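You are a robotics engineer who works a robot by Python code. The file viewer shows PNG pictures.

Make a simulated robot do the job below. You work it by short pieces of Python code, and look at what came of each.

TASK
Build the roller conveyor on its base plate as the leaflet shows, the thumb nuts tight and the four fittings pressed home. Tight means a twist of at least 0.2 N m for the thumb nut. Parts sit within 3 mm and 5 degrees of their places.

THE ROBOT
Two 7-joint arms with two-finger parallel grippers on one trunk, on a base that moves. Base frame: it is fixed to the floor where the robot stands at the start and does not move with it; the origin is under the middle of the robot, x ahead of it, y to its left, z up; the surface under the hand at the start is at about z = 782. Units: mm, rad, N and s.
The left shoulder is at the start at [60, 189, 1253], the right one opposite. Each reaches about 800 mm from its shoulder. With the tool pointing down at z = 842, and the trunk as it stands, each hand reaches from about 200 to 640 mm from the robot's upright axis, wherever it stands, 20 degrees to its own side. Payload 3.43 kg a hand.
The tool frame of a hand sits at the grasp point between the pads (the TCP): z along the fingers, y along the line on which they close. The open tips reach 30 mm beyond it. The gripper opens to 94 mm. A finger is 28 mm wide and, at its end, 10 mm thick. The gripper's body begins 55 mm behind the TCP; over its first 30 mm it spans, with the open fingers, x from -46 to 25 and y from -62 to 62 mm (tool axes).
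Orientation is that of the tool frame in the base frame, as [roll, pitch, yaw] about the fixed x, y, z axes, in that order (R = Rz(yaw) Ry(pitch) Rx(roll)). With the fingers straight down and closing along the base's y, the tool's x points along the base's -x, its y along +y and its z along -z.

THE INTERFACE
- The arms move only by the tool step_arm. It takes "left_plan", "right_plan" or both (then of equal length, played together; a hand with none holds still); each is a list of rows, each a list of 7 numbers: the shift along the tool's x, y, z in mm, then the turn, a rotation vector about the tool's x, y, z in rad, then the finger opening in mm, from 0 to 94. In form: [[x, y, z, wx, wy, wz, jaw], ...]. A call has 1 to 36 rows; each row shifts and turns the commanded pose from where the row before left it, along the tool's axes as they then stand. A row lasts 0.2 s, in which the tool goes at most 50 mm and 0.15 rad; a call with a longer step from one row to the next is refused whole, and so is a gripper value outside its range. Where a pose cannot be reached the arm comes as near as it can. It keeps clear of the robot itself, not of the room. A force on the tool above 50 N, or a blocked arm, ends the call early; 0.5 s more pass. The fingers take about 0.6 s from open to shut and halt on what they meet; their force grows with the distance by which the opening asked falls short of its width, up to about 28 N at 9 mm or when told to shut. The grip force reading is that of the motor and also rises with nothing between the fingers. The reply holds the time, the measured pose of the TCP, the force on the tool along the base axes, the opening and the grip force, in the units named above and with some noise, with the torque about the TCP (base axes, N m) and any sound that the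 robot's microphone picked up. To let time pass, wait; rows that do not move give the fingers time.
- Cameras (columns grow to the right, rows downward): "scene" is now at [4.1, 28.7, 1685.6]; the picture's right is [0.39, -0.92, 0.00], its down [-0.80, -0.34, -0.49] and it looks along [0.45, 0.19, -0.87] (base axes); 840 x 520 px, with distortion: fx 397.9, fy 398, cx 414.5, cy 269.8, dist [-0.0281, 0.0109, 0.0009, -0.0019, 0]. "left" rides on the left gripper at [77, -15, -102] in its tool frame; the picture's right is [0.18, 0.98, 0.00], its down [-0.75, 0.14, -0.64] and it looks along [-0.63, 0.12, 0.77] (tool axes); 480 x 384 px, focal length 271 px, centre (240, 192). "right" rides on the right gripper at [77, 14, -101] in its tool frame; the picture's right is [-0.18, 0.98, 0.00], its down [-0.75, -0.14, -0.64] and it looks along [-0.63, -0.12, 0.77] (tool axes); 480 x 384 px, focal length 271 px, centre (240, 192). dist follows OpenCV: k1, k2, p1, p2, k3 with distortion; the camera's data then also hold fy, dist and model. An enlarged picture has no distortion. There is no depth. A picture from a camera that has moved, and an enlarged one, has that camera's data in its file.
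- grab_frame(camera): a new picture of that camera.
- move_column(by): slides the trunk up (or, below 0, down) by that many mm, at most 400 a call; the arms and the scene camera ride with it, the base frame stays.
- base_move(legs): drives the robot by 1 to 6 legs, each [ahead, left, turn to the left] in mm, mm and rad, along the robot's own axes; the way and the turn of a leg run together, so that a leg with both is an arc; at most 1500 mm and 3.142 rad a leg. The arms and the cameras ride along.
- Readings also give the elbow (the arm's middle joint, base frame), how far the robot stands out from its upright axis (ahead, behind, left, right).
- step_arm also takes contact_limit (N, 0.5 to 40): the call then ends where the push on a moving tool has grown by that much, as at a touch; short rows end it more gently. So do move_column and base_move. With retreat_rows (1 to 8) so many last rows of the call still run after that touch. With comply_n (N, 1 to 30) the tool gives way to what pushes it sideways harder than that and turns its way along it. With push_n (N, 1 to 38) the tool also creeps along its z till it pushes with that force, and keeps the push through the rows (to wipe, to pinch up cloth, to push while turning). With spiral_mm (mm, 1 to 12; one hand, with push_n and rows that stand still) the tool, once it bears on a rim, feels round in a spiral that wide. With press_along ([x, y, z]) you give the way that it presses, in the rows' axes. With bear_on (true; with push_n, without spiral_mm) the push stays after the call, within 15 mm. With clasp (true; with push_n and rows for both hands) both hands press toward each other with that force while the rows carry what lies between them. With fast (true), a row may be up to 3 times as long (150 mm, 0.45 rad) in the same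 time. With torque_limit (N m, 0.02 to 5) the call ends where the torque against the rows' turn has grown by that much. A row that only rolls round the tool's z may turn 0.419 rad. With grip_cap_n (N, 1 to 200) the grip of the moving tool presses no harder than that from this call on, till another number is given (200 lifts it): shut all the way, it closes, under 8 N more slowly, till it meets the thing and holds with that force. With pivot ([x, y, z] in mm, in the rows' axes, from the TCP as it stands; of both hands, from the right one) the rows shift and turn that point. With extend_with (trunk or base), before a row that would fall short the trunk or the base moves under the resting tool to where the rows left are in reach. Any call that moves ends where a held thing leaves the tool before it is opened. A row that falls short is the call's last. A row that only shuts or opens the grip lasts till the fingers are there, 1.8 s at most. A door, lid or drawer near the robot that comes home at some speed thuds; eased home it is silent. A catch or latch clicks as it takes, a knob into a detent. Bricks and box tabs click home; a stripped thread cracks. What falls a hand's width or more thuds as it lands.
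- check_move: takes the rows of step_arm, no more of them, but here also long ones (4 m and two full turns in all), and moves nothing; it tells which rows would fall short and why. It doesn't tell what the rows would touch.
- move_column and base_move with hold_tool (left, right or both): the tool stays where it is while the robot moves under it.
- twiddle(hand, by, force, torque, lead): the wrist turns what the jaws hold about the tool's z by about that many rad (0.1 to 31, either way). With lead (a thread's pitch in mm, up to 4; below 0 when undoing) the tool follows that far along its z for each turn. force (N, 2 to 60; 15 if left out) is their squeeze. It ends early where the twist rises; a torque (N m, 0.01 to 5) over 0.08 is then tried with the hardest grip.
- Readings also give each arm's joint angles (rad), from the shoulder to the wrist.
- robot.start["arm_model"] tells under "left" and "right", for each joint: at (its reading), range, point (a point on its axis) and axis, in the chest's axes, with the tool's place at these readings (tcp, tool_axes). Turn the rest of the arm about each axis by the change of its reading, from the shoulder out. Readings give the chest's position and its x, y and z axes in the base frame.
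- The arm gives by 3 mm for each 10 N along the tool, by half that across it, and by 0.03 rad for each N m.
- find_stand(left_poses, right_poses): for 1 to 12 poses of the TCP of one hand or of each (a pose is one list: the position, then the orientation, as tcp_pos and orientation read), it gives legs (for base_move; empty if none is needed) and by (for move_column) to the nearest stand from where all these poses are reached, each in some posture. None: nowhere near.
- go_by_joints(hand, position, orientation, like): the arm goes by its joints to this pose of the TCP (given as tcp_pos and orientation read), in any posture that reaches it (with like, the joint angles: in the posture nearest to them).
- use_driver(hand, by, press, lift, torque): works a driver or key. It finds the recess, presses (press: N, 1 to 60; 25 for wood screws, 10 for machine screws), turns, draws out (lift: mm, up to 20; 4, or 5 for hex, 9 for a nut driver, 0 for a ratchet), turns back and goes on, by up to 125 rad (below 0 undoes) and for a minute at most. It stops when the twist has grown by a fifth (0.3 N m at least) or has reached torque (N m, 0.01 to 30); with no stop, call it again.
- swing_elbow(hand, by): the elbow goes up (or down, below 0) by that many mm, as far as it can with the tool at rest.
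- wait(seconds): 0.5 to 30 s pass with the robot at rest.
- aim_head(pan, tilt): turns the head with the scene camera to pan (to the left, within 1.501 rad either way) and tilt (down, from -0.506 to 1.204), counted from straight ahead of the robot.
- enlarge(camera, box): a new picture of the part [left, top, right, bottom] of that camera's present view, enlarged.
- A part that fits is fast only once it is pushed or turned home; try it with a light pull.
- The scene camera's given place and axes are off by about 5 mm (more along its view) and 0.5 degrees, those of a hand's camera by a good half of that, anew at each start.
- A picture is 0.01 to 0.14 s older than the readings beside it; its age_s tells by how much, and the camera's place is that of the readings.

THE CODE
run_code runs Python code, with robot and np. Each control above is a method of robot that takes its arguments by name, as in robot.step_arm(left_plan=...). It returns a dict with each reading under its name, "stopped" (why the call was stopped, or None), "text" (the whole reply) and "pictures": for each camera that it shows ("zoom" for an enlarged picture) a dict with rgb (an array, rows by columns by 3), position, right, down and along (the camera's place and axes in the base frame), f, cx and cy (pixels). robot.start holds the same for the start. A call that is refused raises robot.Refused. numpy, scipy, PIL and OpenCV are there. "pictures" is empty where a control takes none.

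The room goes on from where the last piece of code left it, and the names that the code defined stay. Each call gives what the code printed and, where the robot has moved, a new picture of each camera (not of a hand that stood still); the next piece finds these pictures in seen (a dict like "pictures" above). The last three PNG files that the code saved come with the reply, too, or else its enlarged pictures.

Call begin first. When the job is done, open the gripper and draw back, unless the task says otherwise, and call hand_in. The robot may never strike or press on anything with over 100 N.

Request:
begin()

```text
The code runs in /workdir/runs/start0.
t: 0.0
left_tcp_pos: [315.9, 372.9, 1041.1]
left_orientation: [-3.139, -0.001, -3.141]
left_force: [0.4, 0.1, -1.0]
left_torque: [-0.04, 0.03, -0.02]
left_gripper_width: 94.0
left_grasp_force: 0.1
left_joint angles: [0.621, 0.344, 0.442, 2.016, 0.0, 0.34, -0.621]
left_elbow: [215.7, 299.2, 1490.7]
right_tcp_pos: [285.0, 33.3, 1110.8]
right_orientation: [-3.14, -0.001, 3.14]
right_force: [0.2, 0.4, 0.9]
right_torque: [-0.04, 0.0, 0.0]
right_gripper_width: 94.2
right_grasp_force: 0.0
right_joint angles: [-0.777, 0.209, 0.316, 2.065, 0.0, 0.552, 0.777]
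right_elbow: [163.1, -90.2, 1530.4]
trunk travel left (down, up): [-825.0, 165.0]
robot x, y, heading: [0.5, 0.6, 0.004]
stands out: [369.0, 230.0, 434.0, 280.0]
chest position: [0.6, 3.0, 1252.8]
chest axes: [[1.0, 0.0, -0.0009], [0.0, 1.0, -0.0012], [0.0009, 0.0012, 1.0]]
head pan, tilt: [0.403, 1.052]
at 0 s; pictures: scene, right, left
```

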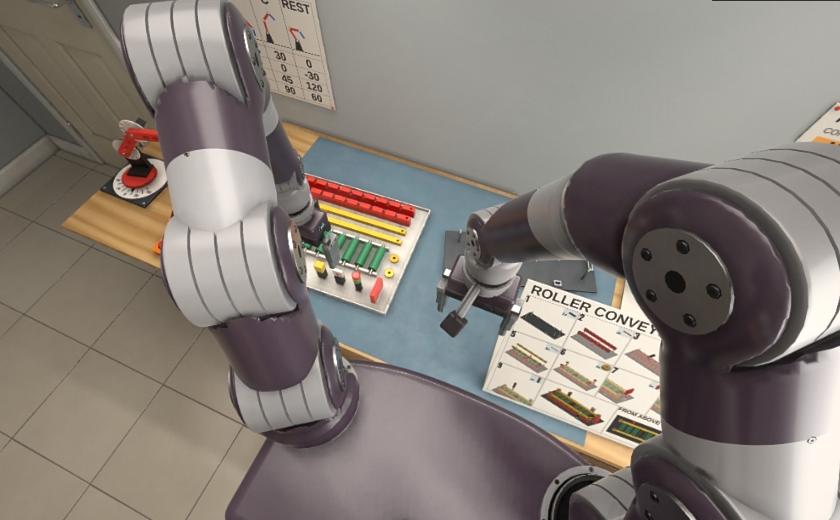

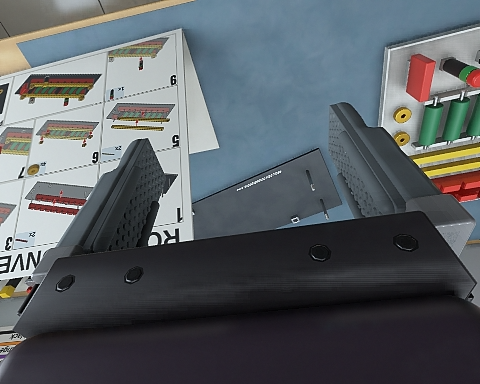

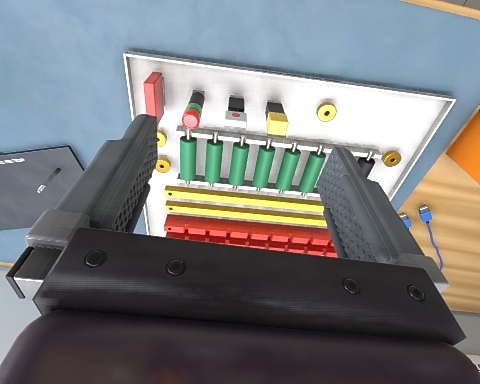

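```python
import json
from PIL import Image
print(robot.start.keys())
print(robot.start["arm_model"])
def save(p,name):
    Image.fromarray(np.asarray(p['rgb']).astype(np.uint8)).save(name)
r=robot.enlarge(camera="scene",box=[480,270,680,460]); save(r['pictures']['zoom'],'a.png'); print(r['text'])
r=robot.enlarge(camera="scene",box=[280,160,450,320]); save(r['pictures']['zoom'],'b.png')
r=robot.enlarge(camera="right",box=[0,20,230,290]); save(r['pictures']['zoom'],'c.png')
print({k:v for k,v in r['pictures']['zoom'].items() if k!='rgb'}, r['pictures']['zoom']['rgb'].shape)
```

```text
dict_keys(['stopped', 'text', 't', 'left_tcp_pos', 'left_orientation', 'left_force', 'left_torque', 'left_gripper_width', 'left_grasp_force', 'left_joint angles', 'left_elbow', 'right_tcp_pos', 'right_orientation', 'right_force', 'right_torque', 'right_gripper_width', 'right_grasp_force', 'right_joint angles', 'right_elbow', 'trunk travel left (down, up)', 'robot x, y, heading', 'stands out', 'chest position', 'chest axes', 'head pan, tilt', 'pictures', 'arm_model'])
{'left': {'at': [0.62099, 0.34453, 0.44209, 2.01533, -0.00035, 0.33964, -0.62081], 'range': [[-2.25147, 2.25147], [-0.31416, 2.70526], [-0.45379, 1.65806], [0.03491, 2.56563], [-2.86234, 2.86234], [-2.00713, 0.95993], [-3.00197, 3.00197]], 'point': [[58.9, 187.5, -99.3], [58.8, 187.4, 0.7], [102.3, 218.4, 150.2], [213.5, 297.9, 238.0], [263.7, 333.8, 168.0], [313.7, 369.7, -5.3], [313.7, 369.7, -75.3]], 'axis': [[-0.0009, -0.0012, 1.0], [-0.5818, 0.8133, 0.0004], [-0.5818, 0.8133, 0.0004], [-0.5818, 0.8133, 0.0004], [-0.2719, -0.195, 0.9424], [-0.5816, 0.8135, 0.0005], [-0.0009, -0.0013, 1.0]], 'slides': [False, False, False, False, False, False, False], 'tcp': [313.8, 369.9, -210.3], 'tool_axes': [[-1.0, 0.0, -0.0009], [0.0,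 1.0, 0.0013], [0.0009, 0.0013, -1.0]]}, 'right': {'at': [-0.7772, 0.21031, 0.31625, 2.06438, 0.0, 0.55083, 0.77702], 'range': [[-2.25147, 2.25147], [-0.31416, 2.70526], [-0.45379, 1.65806], [0.03491, 2.56563], [-2.86234, 2.86234], [-2.00713, 0.95993], [-3.00197, 3.00197]], 'point': [[58.9, -190.2, -99.8], [58.8, -190.3, 0.2], [82.3, -167.3, 155.5], [160.4, -90.4, 275.5], [213.9, -37.9, 220.1], [282.6, 29.8, 63.5], [282.7, 29.9, -6.5]], 'axis': [[0.0009, 0.0012, -1.0], [-0.7012, 0.7129, 0.0002], [-0.7012, 0.7129, 0.0002], [-0.7012, 0.7129, 0.0002], [0.3739, 0.368, -0.8514], [-0.7012, 0.7129, 0.0002], [0.0009, 0.0011, -1.0]], 'slides': [False, False, False, False, False, False, False], 'tcp': [282.8, 30.0, -141.5], 'tool_axes': [[-1.0, -0.0001, -0.0009], [-0.0001, 1.0, 0.0011], [0.0009, 0.0011, -1.0]]}}
2.69 times; it has an f, cx and cy of its own
{'position': array([ 206.7,   46.2, 1211.1]), 'right': array([ 0.1838,  0.9829, -0.0021]), 'down': array([ 0.7549, -0.1398,  0.6407]), 'along': array([ 0.6295, -0.1193, -0.7678]), 'f': 385.2, 'cx': 341.3, 'cy': 244.6, 'age_s': 0.033} (384, 480, 3)
at 0 s; pictures: a.png, b.png, c.png
```

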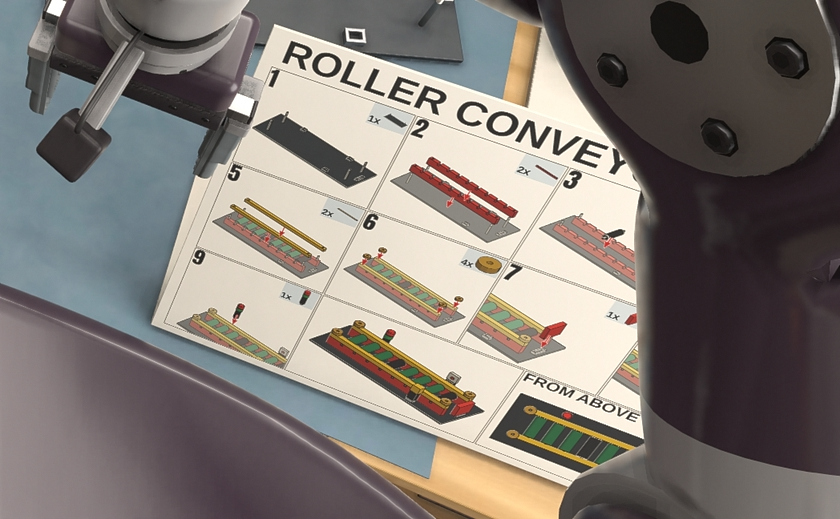

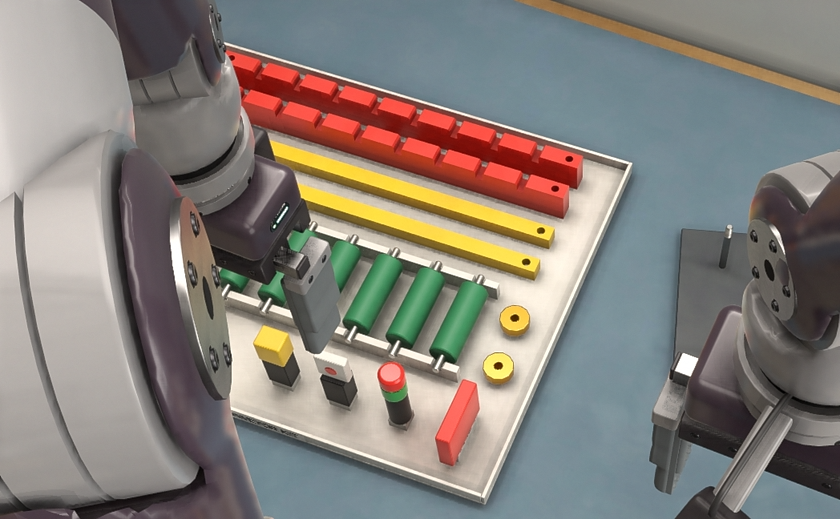

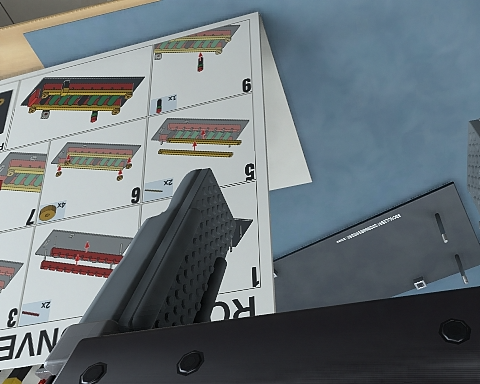

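```python
import cv2, time
from scipy.spatial.transform import Rotation as Rot
np.set_printoptions(precision=2,suppress=True,linewidth=160)
def ray(p,u,v):
    if 'dist' in p and p['dist'] is not None:
        K=np.array([[p['f'],0,p['cx']],[0,p.get('fy',p['f']),p['cy']],[0,0,1]])
        x,y=cv2.undistortPoints(np.array([[[u,v]]],float),K,np.array(p['dist'],float))[0,0]
    else:
        x=(u-p['cx'])/p['f'];y=(v-p['cy'])/p['f']
    d=np.array(p['right'])*x+np.array(p['down'])*y+np.array(p['along'])
    return np.array(p['position'],float),d/np.linalg.norm(d)
def onz(p,u,v,z):
    o,d=ray(p,u,v); return o+d*(z-o[2])/d[2]
def tri(obs):
    A=np.zeros((3,3));b=np.zeros(3);rs=[]
    for p,u,v in obs:
        o,d=ray(p,u,v);M=np.eye(3)-np.outer(d,d);A+=M;b+=M@o;rs.append((o,M))
    X=np.linalg.solve(A,b)
    return X,np.array([np.linalg.norm(M@(X-o)) for o,M in rs])
def proj(p,X):
    d=np.atleast_2d(X)-np.array(p['position'])
    c=np.stack([d@np.array(p['right']),d@np.array(p['down']),d@np.array(p['along'])],1)
    if 'dist' in p and p['dist'] is not None:
        K=np.array([[p['f'],0,p['cx']],[0,p.get('fy',p['f']),p['cy']],[0,0,1]])
        uv=cv2.projectPoints(c,np.zeros(3),np.zeros(3),K,np.array(p['dist'],float))[0][:,0]
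    else: uv=c[:,:2]/c[:,2:]*p['f']+[p['cx'],p['cy']]
    return uv if np.ndim(X)>1 else uv[0]
P0=robot.start['pictures']
print({k:v for k,v in P0['scene'].items() if k!='rgb'})
print(tri([(P0['scene'],526,279),(P0['right'],192,250)]))
print('bl',tri([(P0['scene'],483,389),(P0['right'],182,29)]))
print('tray corner',tri([(P0['scene'],387,314),(P0['left'],124,53),(P0['right'],385,46)]))
print(onz(P0['scene'],431,209,790),onz(P0['scene'],446,231,786),onz(P0['scene'],597,292,786))
```

```text
{'position': array([   4.1,   28.7, 1685.6]), 'right': array([ 0.39, -0.92,  0.  ]), 'down': array([-0.8 , -0.34, -0.49]), 'along': array([ 0.45,  0.19, -0.87]), 'f': 397.9, 'cx': 414.5, 'cy': 269.8, 'fy': 398.0, 'dist': array([-0.03,  0.01,  0.  , -0.  ,  0.  ]), 'model': 'radial', 'age_s': 0.046}
(array([ 386.11,  -25.97, 1065.32]), array([4.27, 4.27]))
bl (array([249.32, -33.52, 817.03]), array([5.52, 5.52]))
tray corner (array([336.23, 237.02, 782.87]), array([5.71, 7.16, 7.4 ]))
[673.82 262.86 790.  ] [622.12 197.36 786.  ] [ 597.69 -223.03  786.  ]
at 0 s; pictures: none, as the robot has not moved
```

```python
S={'r':robot.start}
def upd(r):
    if 'left_tcp_pos' in r or 'right_tcp_pos' in r:
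        S['r']={**S['r'],**r}
    return r
def pose(h):
    r=S['r']; return np.array(r[h+'_tcp_pos'],float),Rot.from_euler('xyz',r[h+'_orientation']).as_matrix()
JAW={'left':94.,'right':94.}
def Rdown(yaw=0.,tilt=0.):
    # yaw: turn about base z; tilt: about tool y
    return Rot.from_euler('z',yaw).as_matrix()@np.diag([-1.,1,-1])@Rot.from_euler('y',tilt).as_matrix()
def rows_to(p0,R0,p1,R1,jaw,step=40,astep=0.13,n=None):
    rv=Rot.from_matrix(R0.T@R1).as_rotvec()
    if n is None: n=max(1,int(np.ceil(np.linalg.norm(p1-p0)/step)),int(np.ceil(np.linalg.norm(rv)/astep)))
    rows=[];R=R0.copy();dR=Rot.from_rotvec(rv/n).as_matrix()
    for i in range(n):
        rows.append([float(x) for x in list(R.T@((p1-p0)/n))+list(rv/n)+[jaw]]);R=R@dR
    return rows
def st(h,r=None):
    r=r or S['r']
    print(h,'t',r.get('t'),'p',r[h+'_tcp_pos'],'o',r[h+'_orientation'],'F',r[h+'_force'],'T',r[h+'_torque'],'w',r[h+'_gripper_width'],'g',r[h+'_grasp_force'],'stop',r['stopped'])
def go(h,p=None,R=None,jaw=None,step=40,astep=0.13,q=False,**kw):
    p0,R0=pose(h)
    p=p0 if p is None else np.array(p,float); R=R0 if R is None else R
    if jaw is not None: JAW[h]=jaw
    rows=rows_to(p0,R0,p,R,JAW[h],step,astep)
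    while rows:
        r=upd(robot.step_arm(**{h+'_plan':rows[:36]},**kw)); rows=rows[36:]
        if r['stopped']: break
    if not q or r['stopped']: st(h,r)
    return r
r=go('right',[285,33,1170]); print(r['text'])
r=go('right',[230,-430,1170])
r=go('left',[200,540,1100])
r=upd(robot.aim_head(pan=0.0,tilt=1.0)); print(r['text'])
```

```text
right t 1.6 p [283.4, 31.4, 1168.5] o [-3.14, -0.001, 3.14] F [-0.5, 0.5, -0.6] T [-0.02, -0.02, 0.0] w 94.2 g 0.0 stop None
t: 1.6
left_tcp_pos: [315.8, 372.9, 1041.2]
left_orientation: [-3.139, -0.001, -3.141]
left_force: [0.4, 0.3, 0.7]
left_torque: [-0.03, -0.04, 0.01]
left_gripper_width: 94.0
left_grasp_force: 0.1
left_joint angles: [0.621, 0.346, 0.442, 2.014, 0.002, 0.342, -0.623]
left_elbow: [215.7, 299.2, 1490.7]
right_tcp_pos: [283.4, 31.4, 1168.5]
right_orientation: [-3.14, -0.001, 3.14]
right_force: [-0.5, 0.5, -0.6]
right_torque: [-0.02, -0.02, 0.0]
right_gripper_width: 94.2
right_grasp_force: 0.0
right_joint angles: [-0.777, 0.106, 0.23, 2.058, 0.0, 0.749, 0.778]
right_elbow: [131.0, -113.8, 1550.5]
right joints allow a turn about the tool's z of: [2.094, -3.665]
trunk travel left (down, up): [-825.0, 165.0]
robot x, y, heading: [0.5, 0.6, 0.004]
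stands out: [370.0, 230.0, 435.0, 280.0]
chest position: [0.5, 2.9, 1252.8]
chest axes: [[1.0, 0.0, -0.0008], [0.0, 1.0, -0.0011], [0.0008, 0.0011, 1.0]]
head pan, tilt: [0.403, 1.052]
right t 5.2 p [231.3, -432.3, 1170.0] o [-3.14, -0.001, 3.14] F [-0.3, 0.6, 0.0] T [0.03, 0.0, -0.01] w 94.2 g 0.0 stop None
left t 7.0 p [199.0, 540.3, 1099.8] o [-3.137, 0.001, -3.141] F [-0.1, -0.2, 0.6] T [-0.01, -0.03, 0.0] w 94.0 g 0.0 stop None
t: 8.2
left_tcp_pos: [200.2, 540.8, 1102.0]
left_orientation: [-3.139, -0.001, -3.141]
left_force: [0.9, 0.0, -0.4]
left_torque: [-0.02, 0.0, -0.01]
left_gripper_width: 94.0
left_grasp_force: 0.1
left_joint angles: [1.194, 0.384, 0.297, 1.812, -0.002, 0.649, -1.194]
left_elbow: [127.7, 361.8, 1499.8]
right_tcp_pos: [231.7, -431.4, 1170.2]
right_orientation: [-3.14, -0.001, 3.14]
right_force: [-1.7, 0.1, 0.2]
right_torque: [0.02, 0.02, 0.01]
right_gripper_width: 94.2
right_grasp_force: 0.0
right_joint angles: [0.956, 0.051, 0.26, 2.091, -0.002, 0.738, -0.955]
right_elbow: [114.3, -262.8, 1550.2]
trunk travel left (down, up): [-825.0, 165.0]
robot x, y, heading: [0.5, 0.6, 0.004]
stands out: [285.0, 230.0, 602.0, 494.0]
chest position: [0.3, 1.3, 1252.7]
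chest axes: [[1.0, 0.0, -0.0003], [0.0, 1.0, -0.0004], [0.0003, 0.0004, 1.0]]
head pan, tilt: [0.002, 0.998]
at 8 s; pictures: scene, right, left
```

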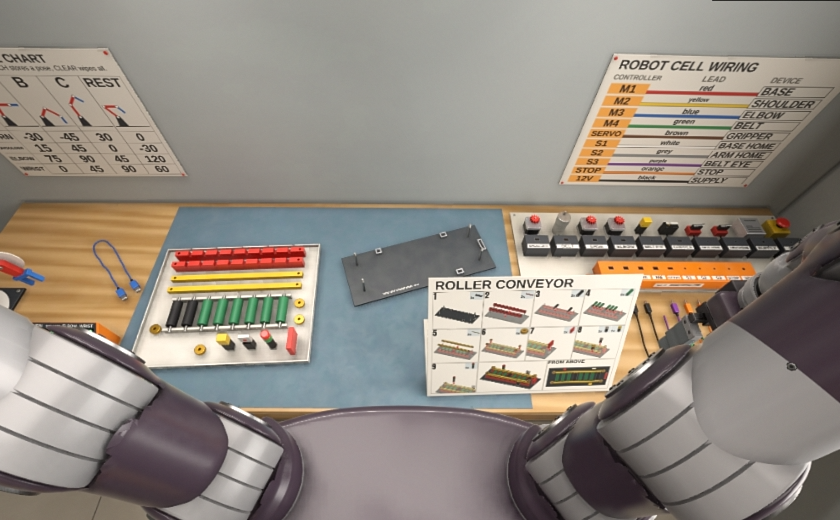

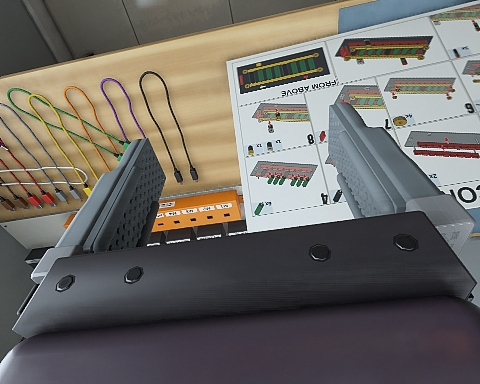

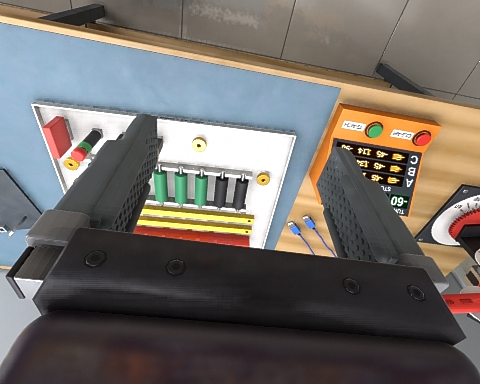

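```python
def zoom(cam,box,name=None):
    p=robot.enlarge(camera=cam,box=[int(b) for b in box])['pictures']['zoom']
    if name: save(p,name)
    return p
SC1=seen['scene']
zl=zoom('scene',[420,268,650,402],'a.png')
zoom('scene',[425,288,545,362],'b.png')
zoom('scene',[520,285,640,360],'c.png')
```

```text
at 8 s; pictures: a.png, b.png, c.png
```

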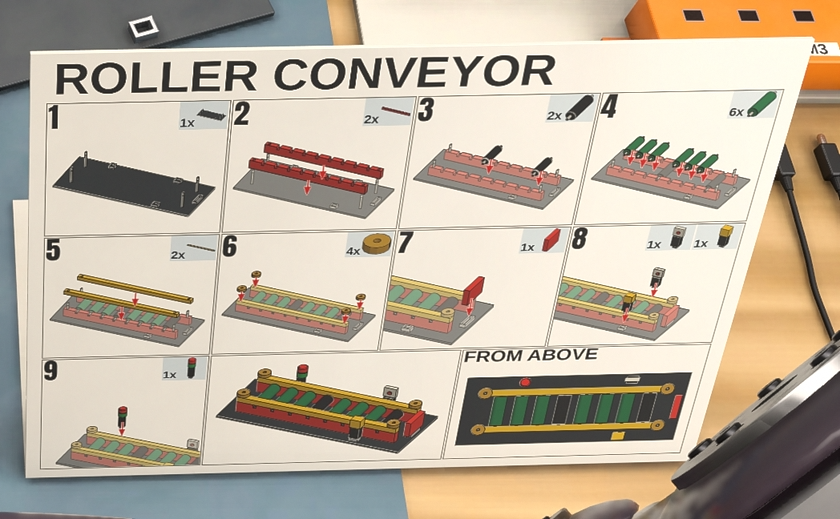

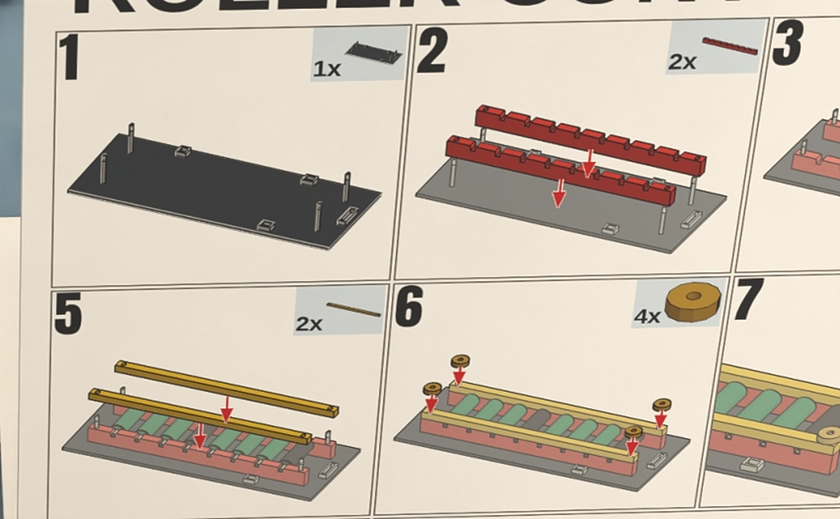

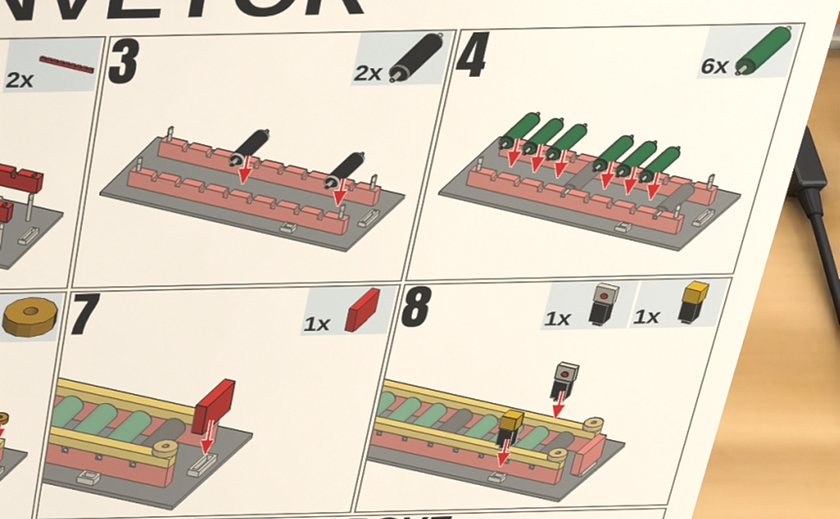

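```python
zoom('scene',[425,340,545,402],'a.png')
zoom('scene',[520,340,625,402],'b.png')
zp=zoom('scene',[335,212,505,316],'c.png')
```

```text
at 8 s; pictures: a.png, b.png, c.png
```

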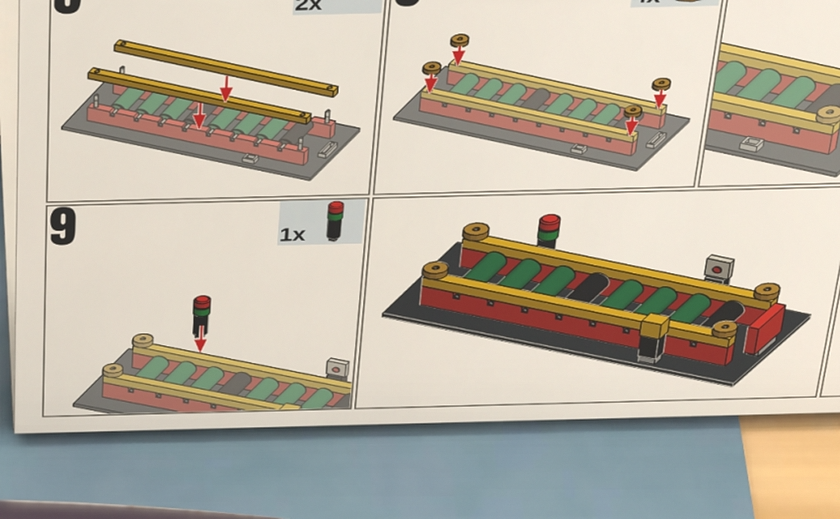

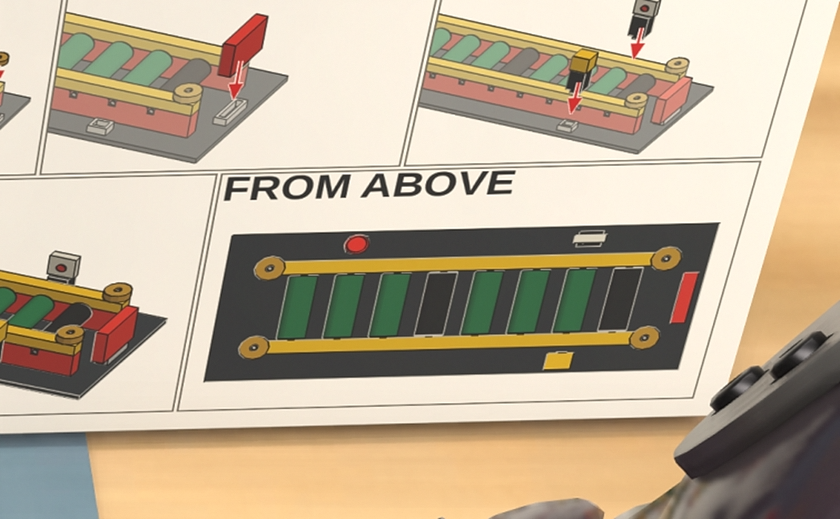

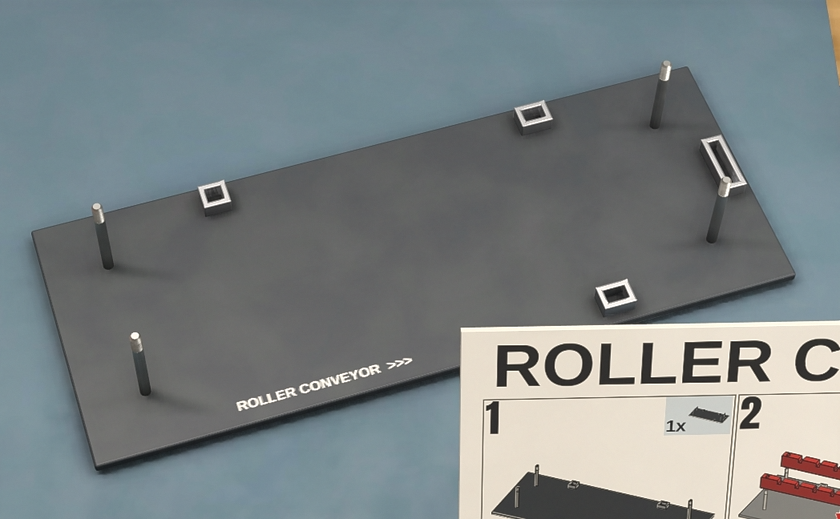

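```python
zt=zoom('scene',[125,235,335,375],'a.png')
zoom('scene',[205,290,315,362],'b.png')
zoom('scene',[135,285,245,362],'c.png')
```

```text
at 8 s; pictures: a.png, b.png, c.png
```

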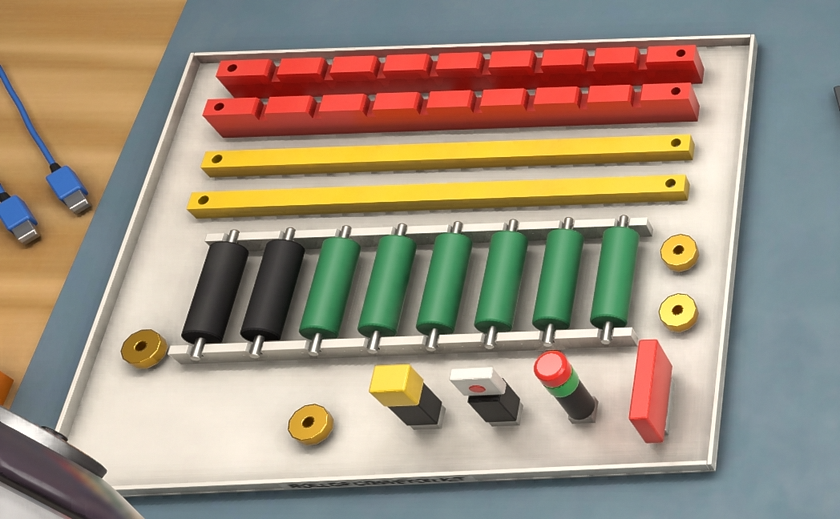

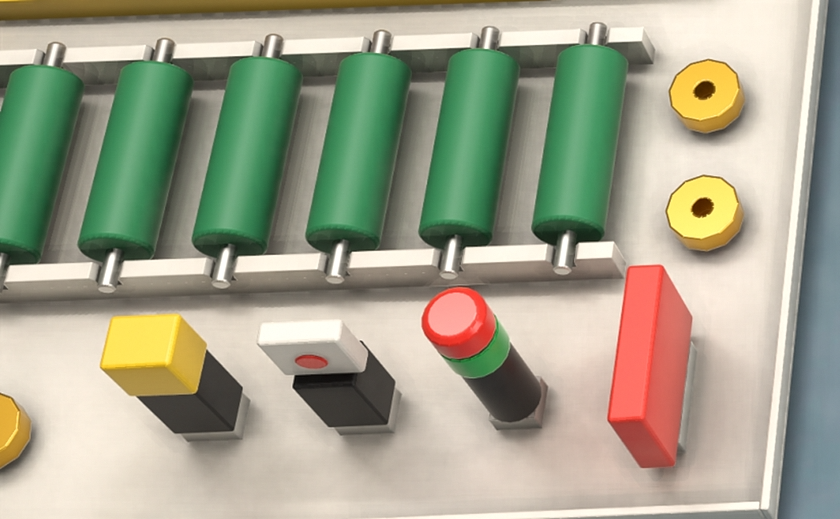

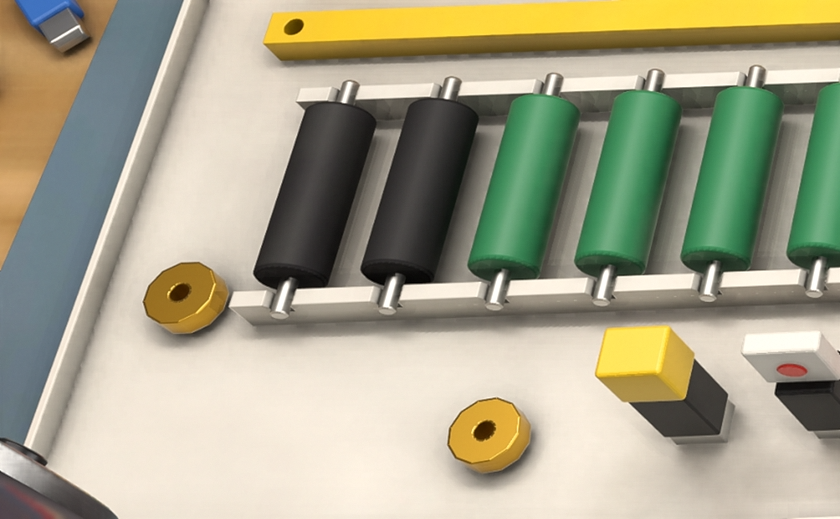

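```python
def zoomrot(cam,box,name):
    p=zoom(cam,box); Image.fromarray(p['rgb'][::-1,::-1].astype(np.uint8)).resize((960,768),Image.LANCZOS).save(name); return p
zoomrot('right',[235,30,335,110],'a.png')
zoomrot('right',[235,95,325,167],'b.png')
zoomrot('right',[330,10,440,98],'c.png')
```

```text
at 8 s; pictures: a.png, b.png, c.png
```

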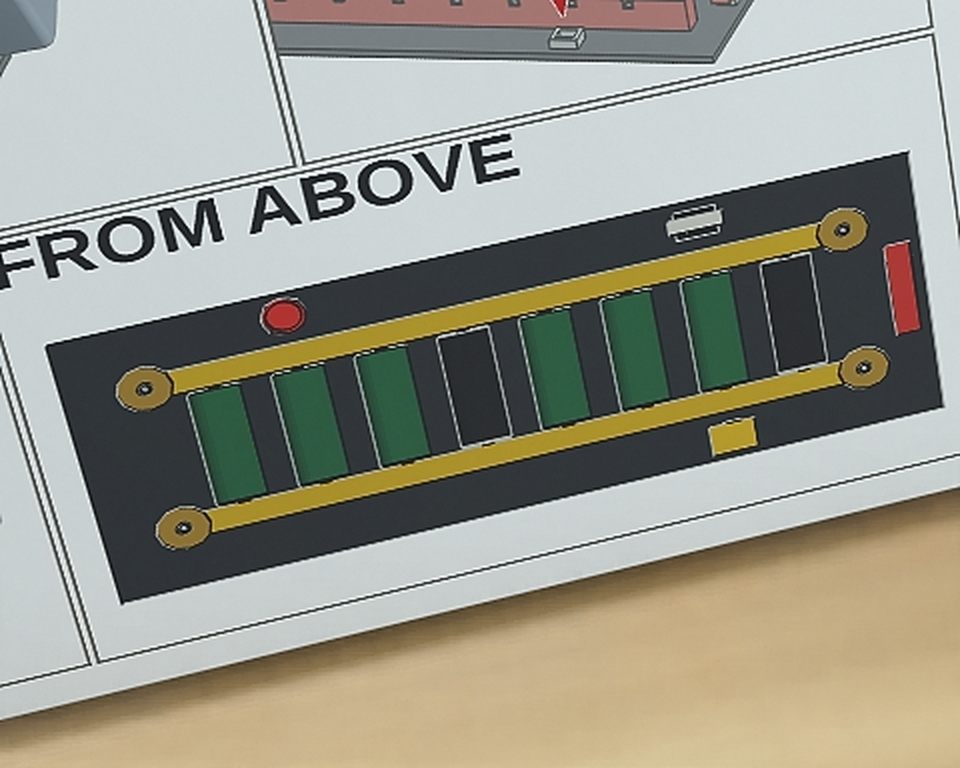

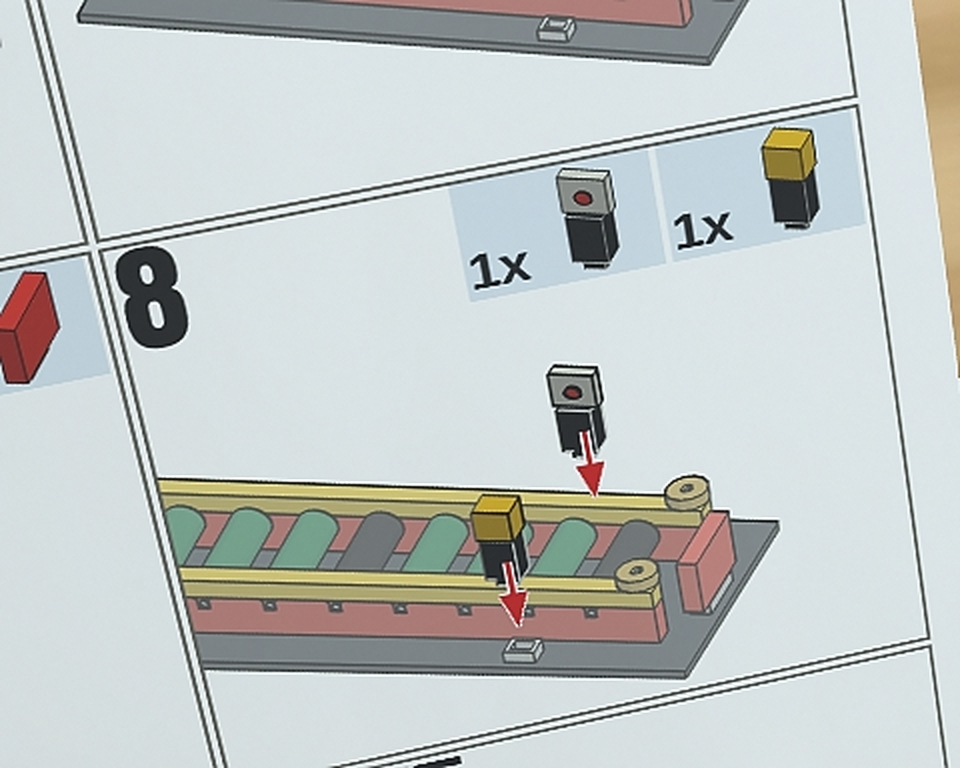

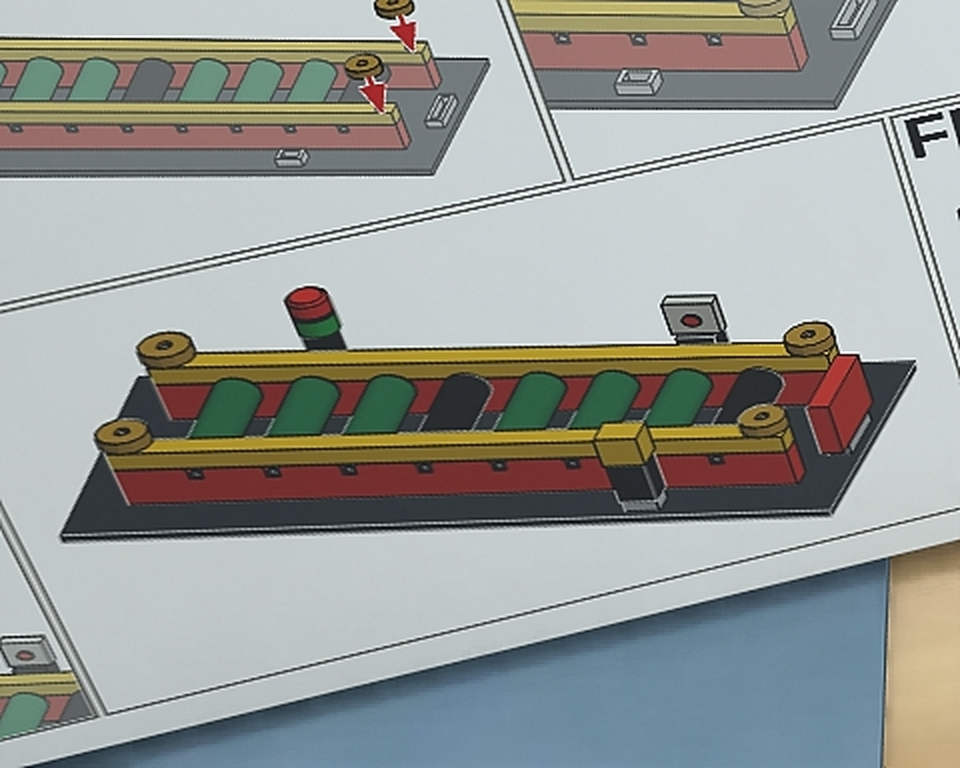

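```python
R1=seen['right'];L1=seen['left']
print('leaf TR',tri([(zl,815,37),(R1,249,232)]))
print('leaf BR',onz(R1,226,61,782),'BL',onz(zl,27,478,782), 'TL', tri([(zl,30,51),(P0['scene'],526,279)]), onz(zl,30,51,940))
for n,(u,v) in dict(FL=(33,232),FR=(688,66),NR=(796,276),NL=(97,468),sFL=(108,267),sNL=(144,394),sFR=(656,127),sNR=(712,241),k1=(215,195),k2=(534,113),k3=(724,162),k4=(616,293)).items():
    print(n,onz(zp,u,v,787))
for n,(u,v,z) in dict(r1a=(232,68,810),r1b=(681,53,810),r2a=(219,107,810),r2b=(676,91,810),y1a=(217,159,797),y1b=(675,143,797),y2a=(204,200,797),y2b=(670,183,797),ro1a=(234,234,802),ro1b=(198,353,802),ro8a=(623,219,802),ro8b=(606,338,802),n1=(141,346,795),n2=(310,422,795),n3=(678,250,795),n4=(677,310,795),fy=(427,418,787),fw=(505,416,787),fl=(585,412,787),fs=(660,415,787)).items():
    print(n,onz(zt,u,v,z))
print('edge',onz(SC1,400,408,782),onz(SC1,400,207,782))
for hand in ['left']:
    print(robot.find_stand(left_poses=[[640,410,840,np.pi,0,np.pi+1.57],[670,-170,860,np.pi,0,np.pi],[400,580,820,np.pi,0,np.pi]])['text'])
```

```text
leaf TR (array([ 432.7 , -458.65, 1020.7 ]), array([1.01, 1.01]))
leaf BR [ 268.41 -464.39  782.  ] BL [257.35 -28.69 782.  ] TL (array([ 425.2 ,  -26.93, 1013.04]), array([2.93, 2.93])) [473.58 -29.65 940.  ]
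FL [630.05 201.29 787.  ]
FR [ 749.36 -173.29  787.  ]
NR [ 601.47 -220.74  787.  ]
NL [482.43 153.41 787.  ]
sFL [606.76 157.64 787.  ]
sNL [526.4 132.2 787. ]
sFR [ 704.12 -151.17  787.  ]
sNR [ 624.62 -176.61  787.  ]
k1 [655.51 101.14 787.  ]
k2 [714.21 -81.08 787.  ]
k3 [ 679.11 -188.19  787.  ]
k4 [ 590.22 -121.18  787.  ]
r1a [630.83 640.91 810.  ]
r1b [644.95 313.18 810.  ]
r2a [596.42 639.17 810.  ]
r2b [610.94 311.47 810.  ]
y1a [560.35 635.35 797.  ]
y1b [574.44 309.56 797.  ]
y2a [526.49 633.36 797.  ]
y2b [540.92 307.75 797.  ]
ro1a [496.61 600.1  802.  ]
ro1b [407.76 595.07 802.  ]
ro8a [508.88 333.97 802.  ]
ro8b [418.91 329.11 802.  ]
n1 [415.85 639.28 795.  ]
n2 [362.89 511.46 795.  ]
n3 [488.37 294.24 795.  ]
n4 [442.74 287.68 795.  ]
fy [368.89 440.68 787.  ]
fw [370.34 390.22 787.  ]
fl [373.18 338.63 787.  ]
fs [371.19 289.35 787.  ]
edge [231.21  32.73 782.  ] [821.61  45.3  782.  ]
legs: [[0.0, 75.0, 0.0], [0.0, 0.0, -1.047]]
by: -100.0
at 8 s; pictures: scene
```

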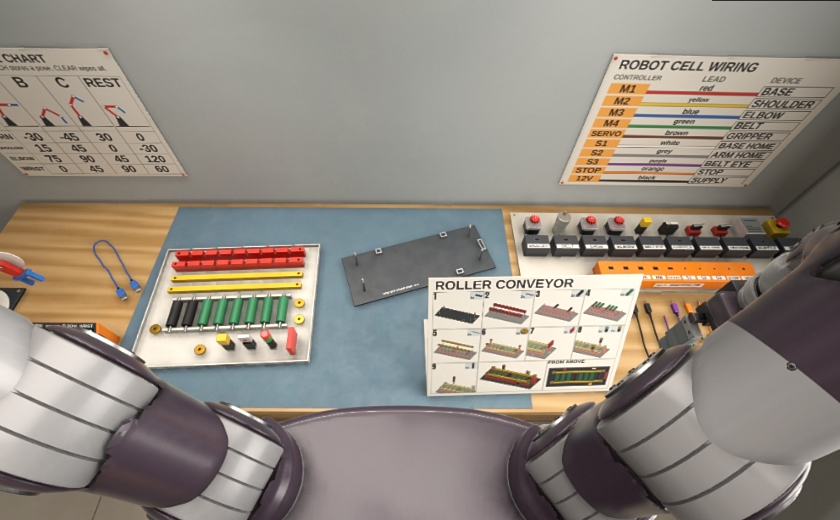

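```python
r=go('left',[60,600,1000],Rdown(-0.5))
zoom('left',[0,0,480,250],'a.png')
```

```text
left t 10.4 p [58.3, 597.2, 1001.6] o [3.138, 0.0, 2.641] F [0.1, 0.7, 0.4] T [0.0, 0.01, 0.0] w 94.0 g 0.0 stop None
at 10 s; pictures: scene, left, a.png
```

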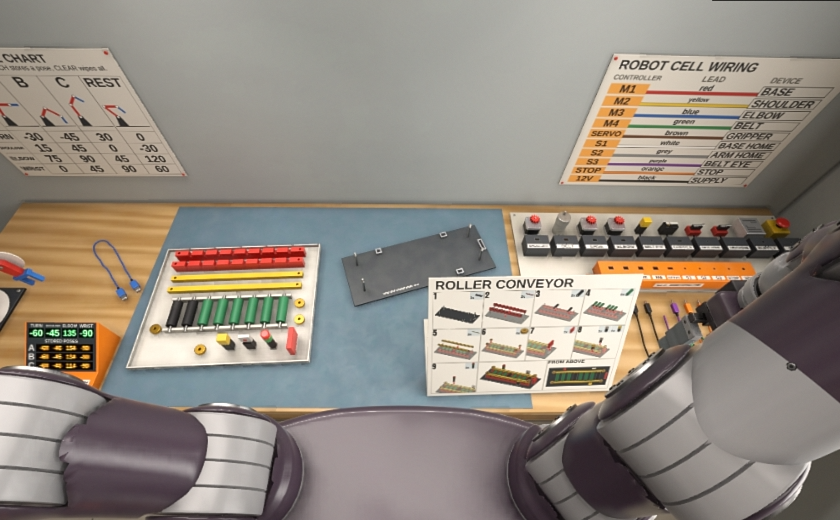

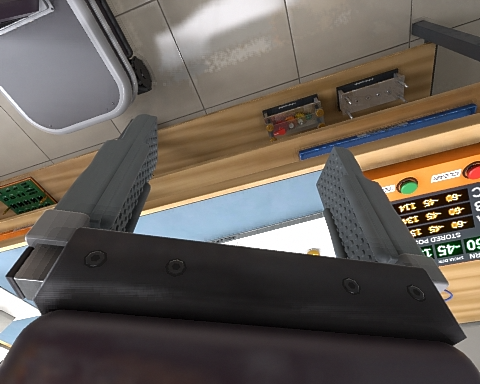

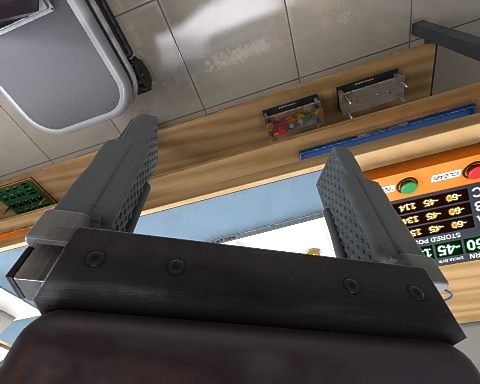

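```python
U1=seen['left']
r=go('left',[-20,480,900],Rdown(-0.7,-0.25))
U2=zoom('left',[0,0,480,384],'a.png')
print(pose('left')[1], U2['position'],U2['along'])
```

```text
left t 11.9 p [-19.3, 479.9, 896.7] o [3.137, 0.255, 2.442] F [0.2, 0.9, 0.1] T [-0.04, -0.05, -0.02] w 94.0 g 0.1 stop None
[[-0.74  0.64  0.2 ]
 [ 0.62  0.77 -0.16]
 [-0.25  0.   -0.97]] [-106.7  534.8  977.2] [ 0.69 -0.42 -0.59]
at 12 s; pictures: scene, left, a.png
```

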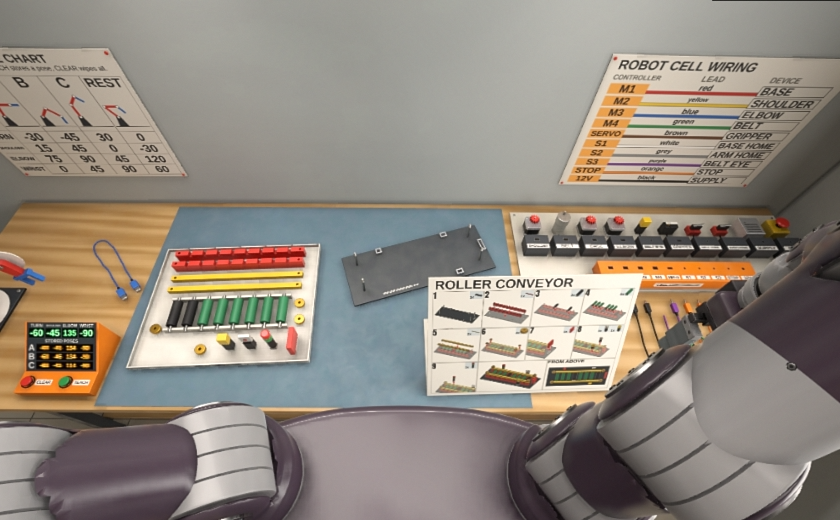

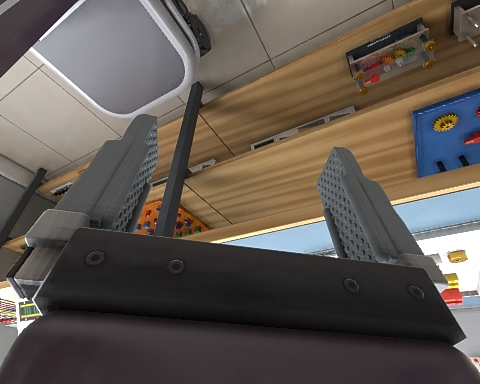

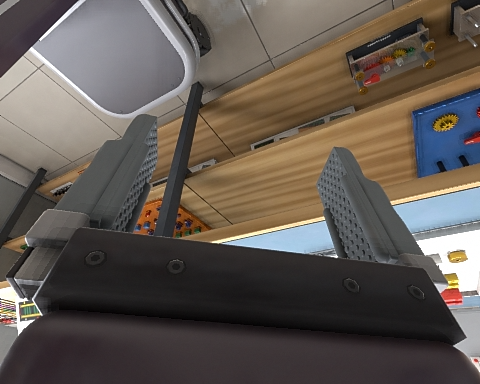

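```python
print('leg foot',onz(U2,197,85,0),'leg top',onz(U2,163,237,750), 'leg2',onz(U2,42,170,0), 'legU1',onz(U1,414,28,0))
for z in (0,100,200,300): print(z,'base',onz(U2,190,88,z),onz(U2,125,117,z),onz(U2,211,47,z),'|',onz(U1,135,100,z),onz(U1,150,85,z),onz(U1,50,132,z))
print('thing',tri([(U1,262,111),(U2,346,54)]),tri([(U1,317,96),(U2,422,20)]))
print('blue',tri([(U1,300,152),(U2,412,112)]))
for z in (100,150,200,450,500,550):print(z,onz(U2,250,77,z),onz(U1,250,102,z),'|',onz(U2,300,134,z),onz(U1,250,145,z))
print('edge',onz(U2,300,222,782),onz(U1,250,180,782))
```

```text
leg foot [333.69  36.11   0.  ] leg top [223.64 165.02 750.  ] leg2 [  344.22 -1099.52     0.  ] legU1 [ 337.04 1153.98    0.  ]
0 base [330.99   2.61   0.  ] [ 307.13 -354.12    0.  ] [237.03 171.52   0.  ] | [256.26  77.95   0.  ] [221.78 168.1    0.  ] [ 265.   -363.25    0.  ]
100 base [286.2   57.07 100.  ] [ 264.79 -263.15  100.  ] [201.86 208.7  100.  ] | [231.41 127.31 100.  ] [200.06 209.28 100.  ] [ 239.35 -273.87  100.  ]
200 base [241.41 111.53 200.  ] [ 222.44 -172.18  200.  ] [166.68 245.87 200.  ] | [206.56 176.67 200.  ] [178.33 250.47 200.  ] [ 213.71 -184.48  200.  ]
300 base [196.62 165.99 300.  ] [180.09 -81.22 300.  ] [131.51 283.05 300.  ] | [181.71 226.03 300.  ] [156.61 291.65 300.  ] [188.07 -95.1  300.  ]
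thing (array([401.57, 573.47, 143.91]), array([1.6, 1.6])) (array([414.77, 777.37, 128.45]), array([2.55, 2.55]))
blue (array([409.22, 657.94, 461.56]), array([0.73, 0.73]))
100 [351.76 269.93 100.  ] [373.32 535.98 100.  ] | [679.75 334.09 100.  ] [550.86 482.6  100.  ]
150 [325.63 285.03 150.  ] [353.82 540.27 150.  ] | [634.92 345.53 150.  ] [522.5  489.56 150.  ]
200 [299.5  300.13 200.  ] [334.31 544.57 200.  ] | [590.09 356.97 200.  ] [494.14 496.52 200.  ]
450 [168.84 375.61 450.  ] [236.79 566.05 450.  ] | [365.96 414.17 450.  ] [352.34 531.31 450.  ]
500 [142.71 390.71 500.  ] [217.29 570.34 500.  ] | [321.13 425.61 500.  ] [323.98 538.27 500.  ]
550 [116.57 405.81 550.  ] [197.78 574.64 550.  ] | [276.3  437.05 550.  ] [295.62 545.23 550.  ]
edge [225.56 434.09 782.  ] [221.01 560.38 782.  ]
at 12 s; pictures: none, as the robot has not moved
```

```python
Uz=zoom('left',[110,10,270,138],'a.png')
r=go('left',[160,480,900],Rdown(-1.57,0.0))
U3=zoom('left',[0,0,480,384],'b.png')
```

```text
left t 14.1 p [159.6, 481.6, 899.2] o [-3.135, -0.001, 1.57] F [-0.1, 0.5, 0.1] T [-0.03, 0.01, -0.03] w 94.0 g 0.1 stop None
at 14 s; pictures: scene, left, a.png, b.png
```

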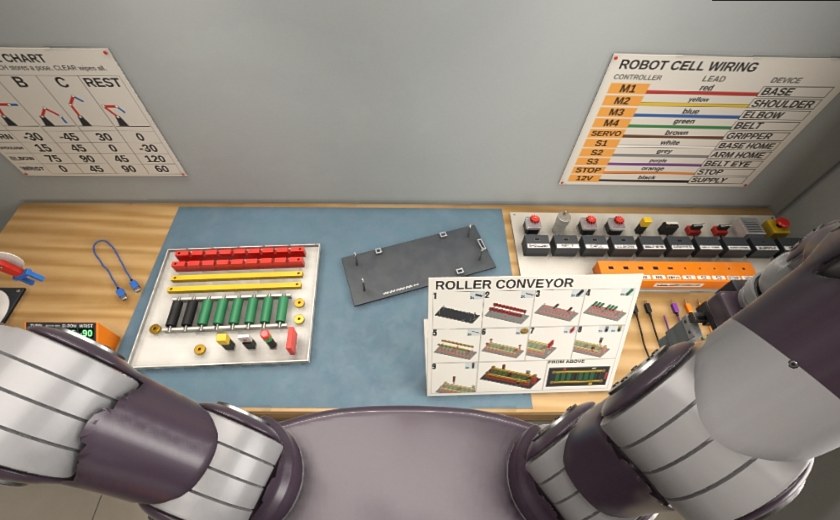

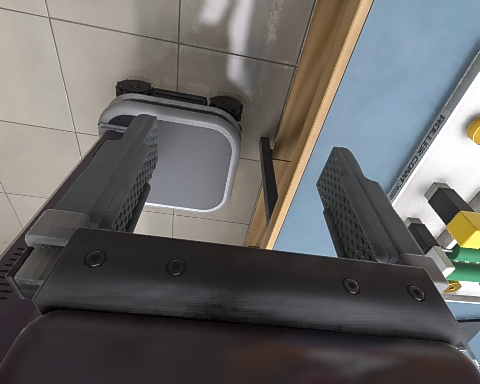

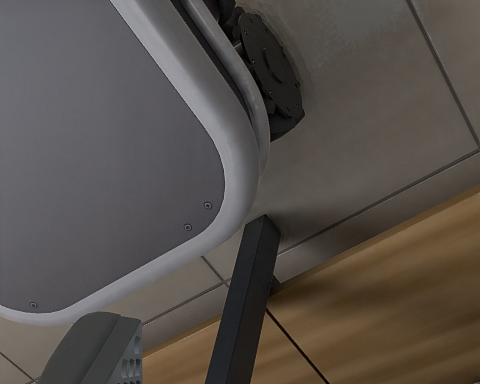

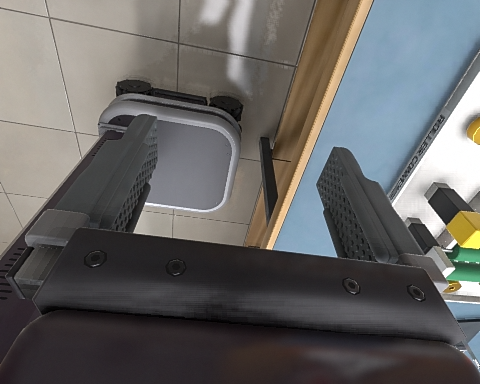

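```python
print(onz(U3,259.5,137,0),onz(U3,269,137,0),onz(Uz,266,213,0),onz(Uz,245,225,0),onz(Uz,280,235,0))
print('leg edge',onz(U3,266,215,400),onz(U3,266,215,450),onz(U3,266,215,500))
print('base',onz(U3,242,135,150),onz(U3,240,150,230), 'shelf',onz(U3,282,110,130),'top edge',onz(U3,320,130,782),onz(U3,305,130,750))
r=go('left',[250,480,1080],Rdown(0))
```

```text
[318.57  41.06   0.  ] [357.01  48.31   0.  ] [322.72  52.66  -0.  ] [323.47  17.04   0.  ] [357.98  49.84   0.  ]
leg edge [330.55 -11.76 400.  ] [315.03  35.78 450.  ] [299.51  83.31 500.  ]
base [230.71 115.06 150.  ] [226.36 101.96 230.  ] shelf [346.82 220.43 130.  ] top edge [233.15 462.87 782.  ] [231.25 445.9  750.  ]
left t 17.2 p [251.8, 481.2, 1078.5] o [3.141, -0.006, -3.141] F [0.0, 0.5, -0.8] T [0.01, -0.02, -0.03] w 94.0 g 0.1 stop None
at 17 s; pictures: scene, left
```

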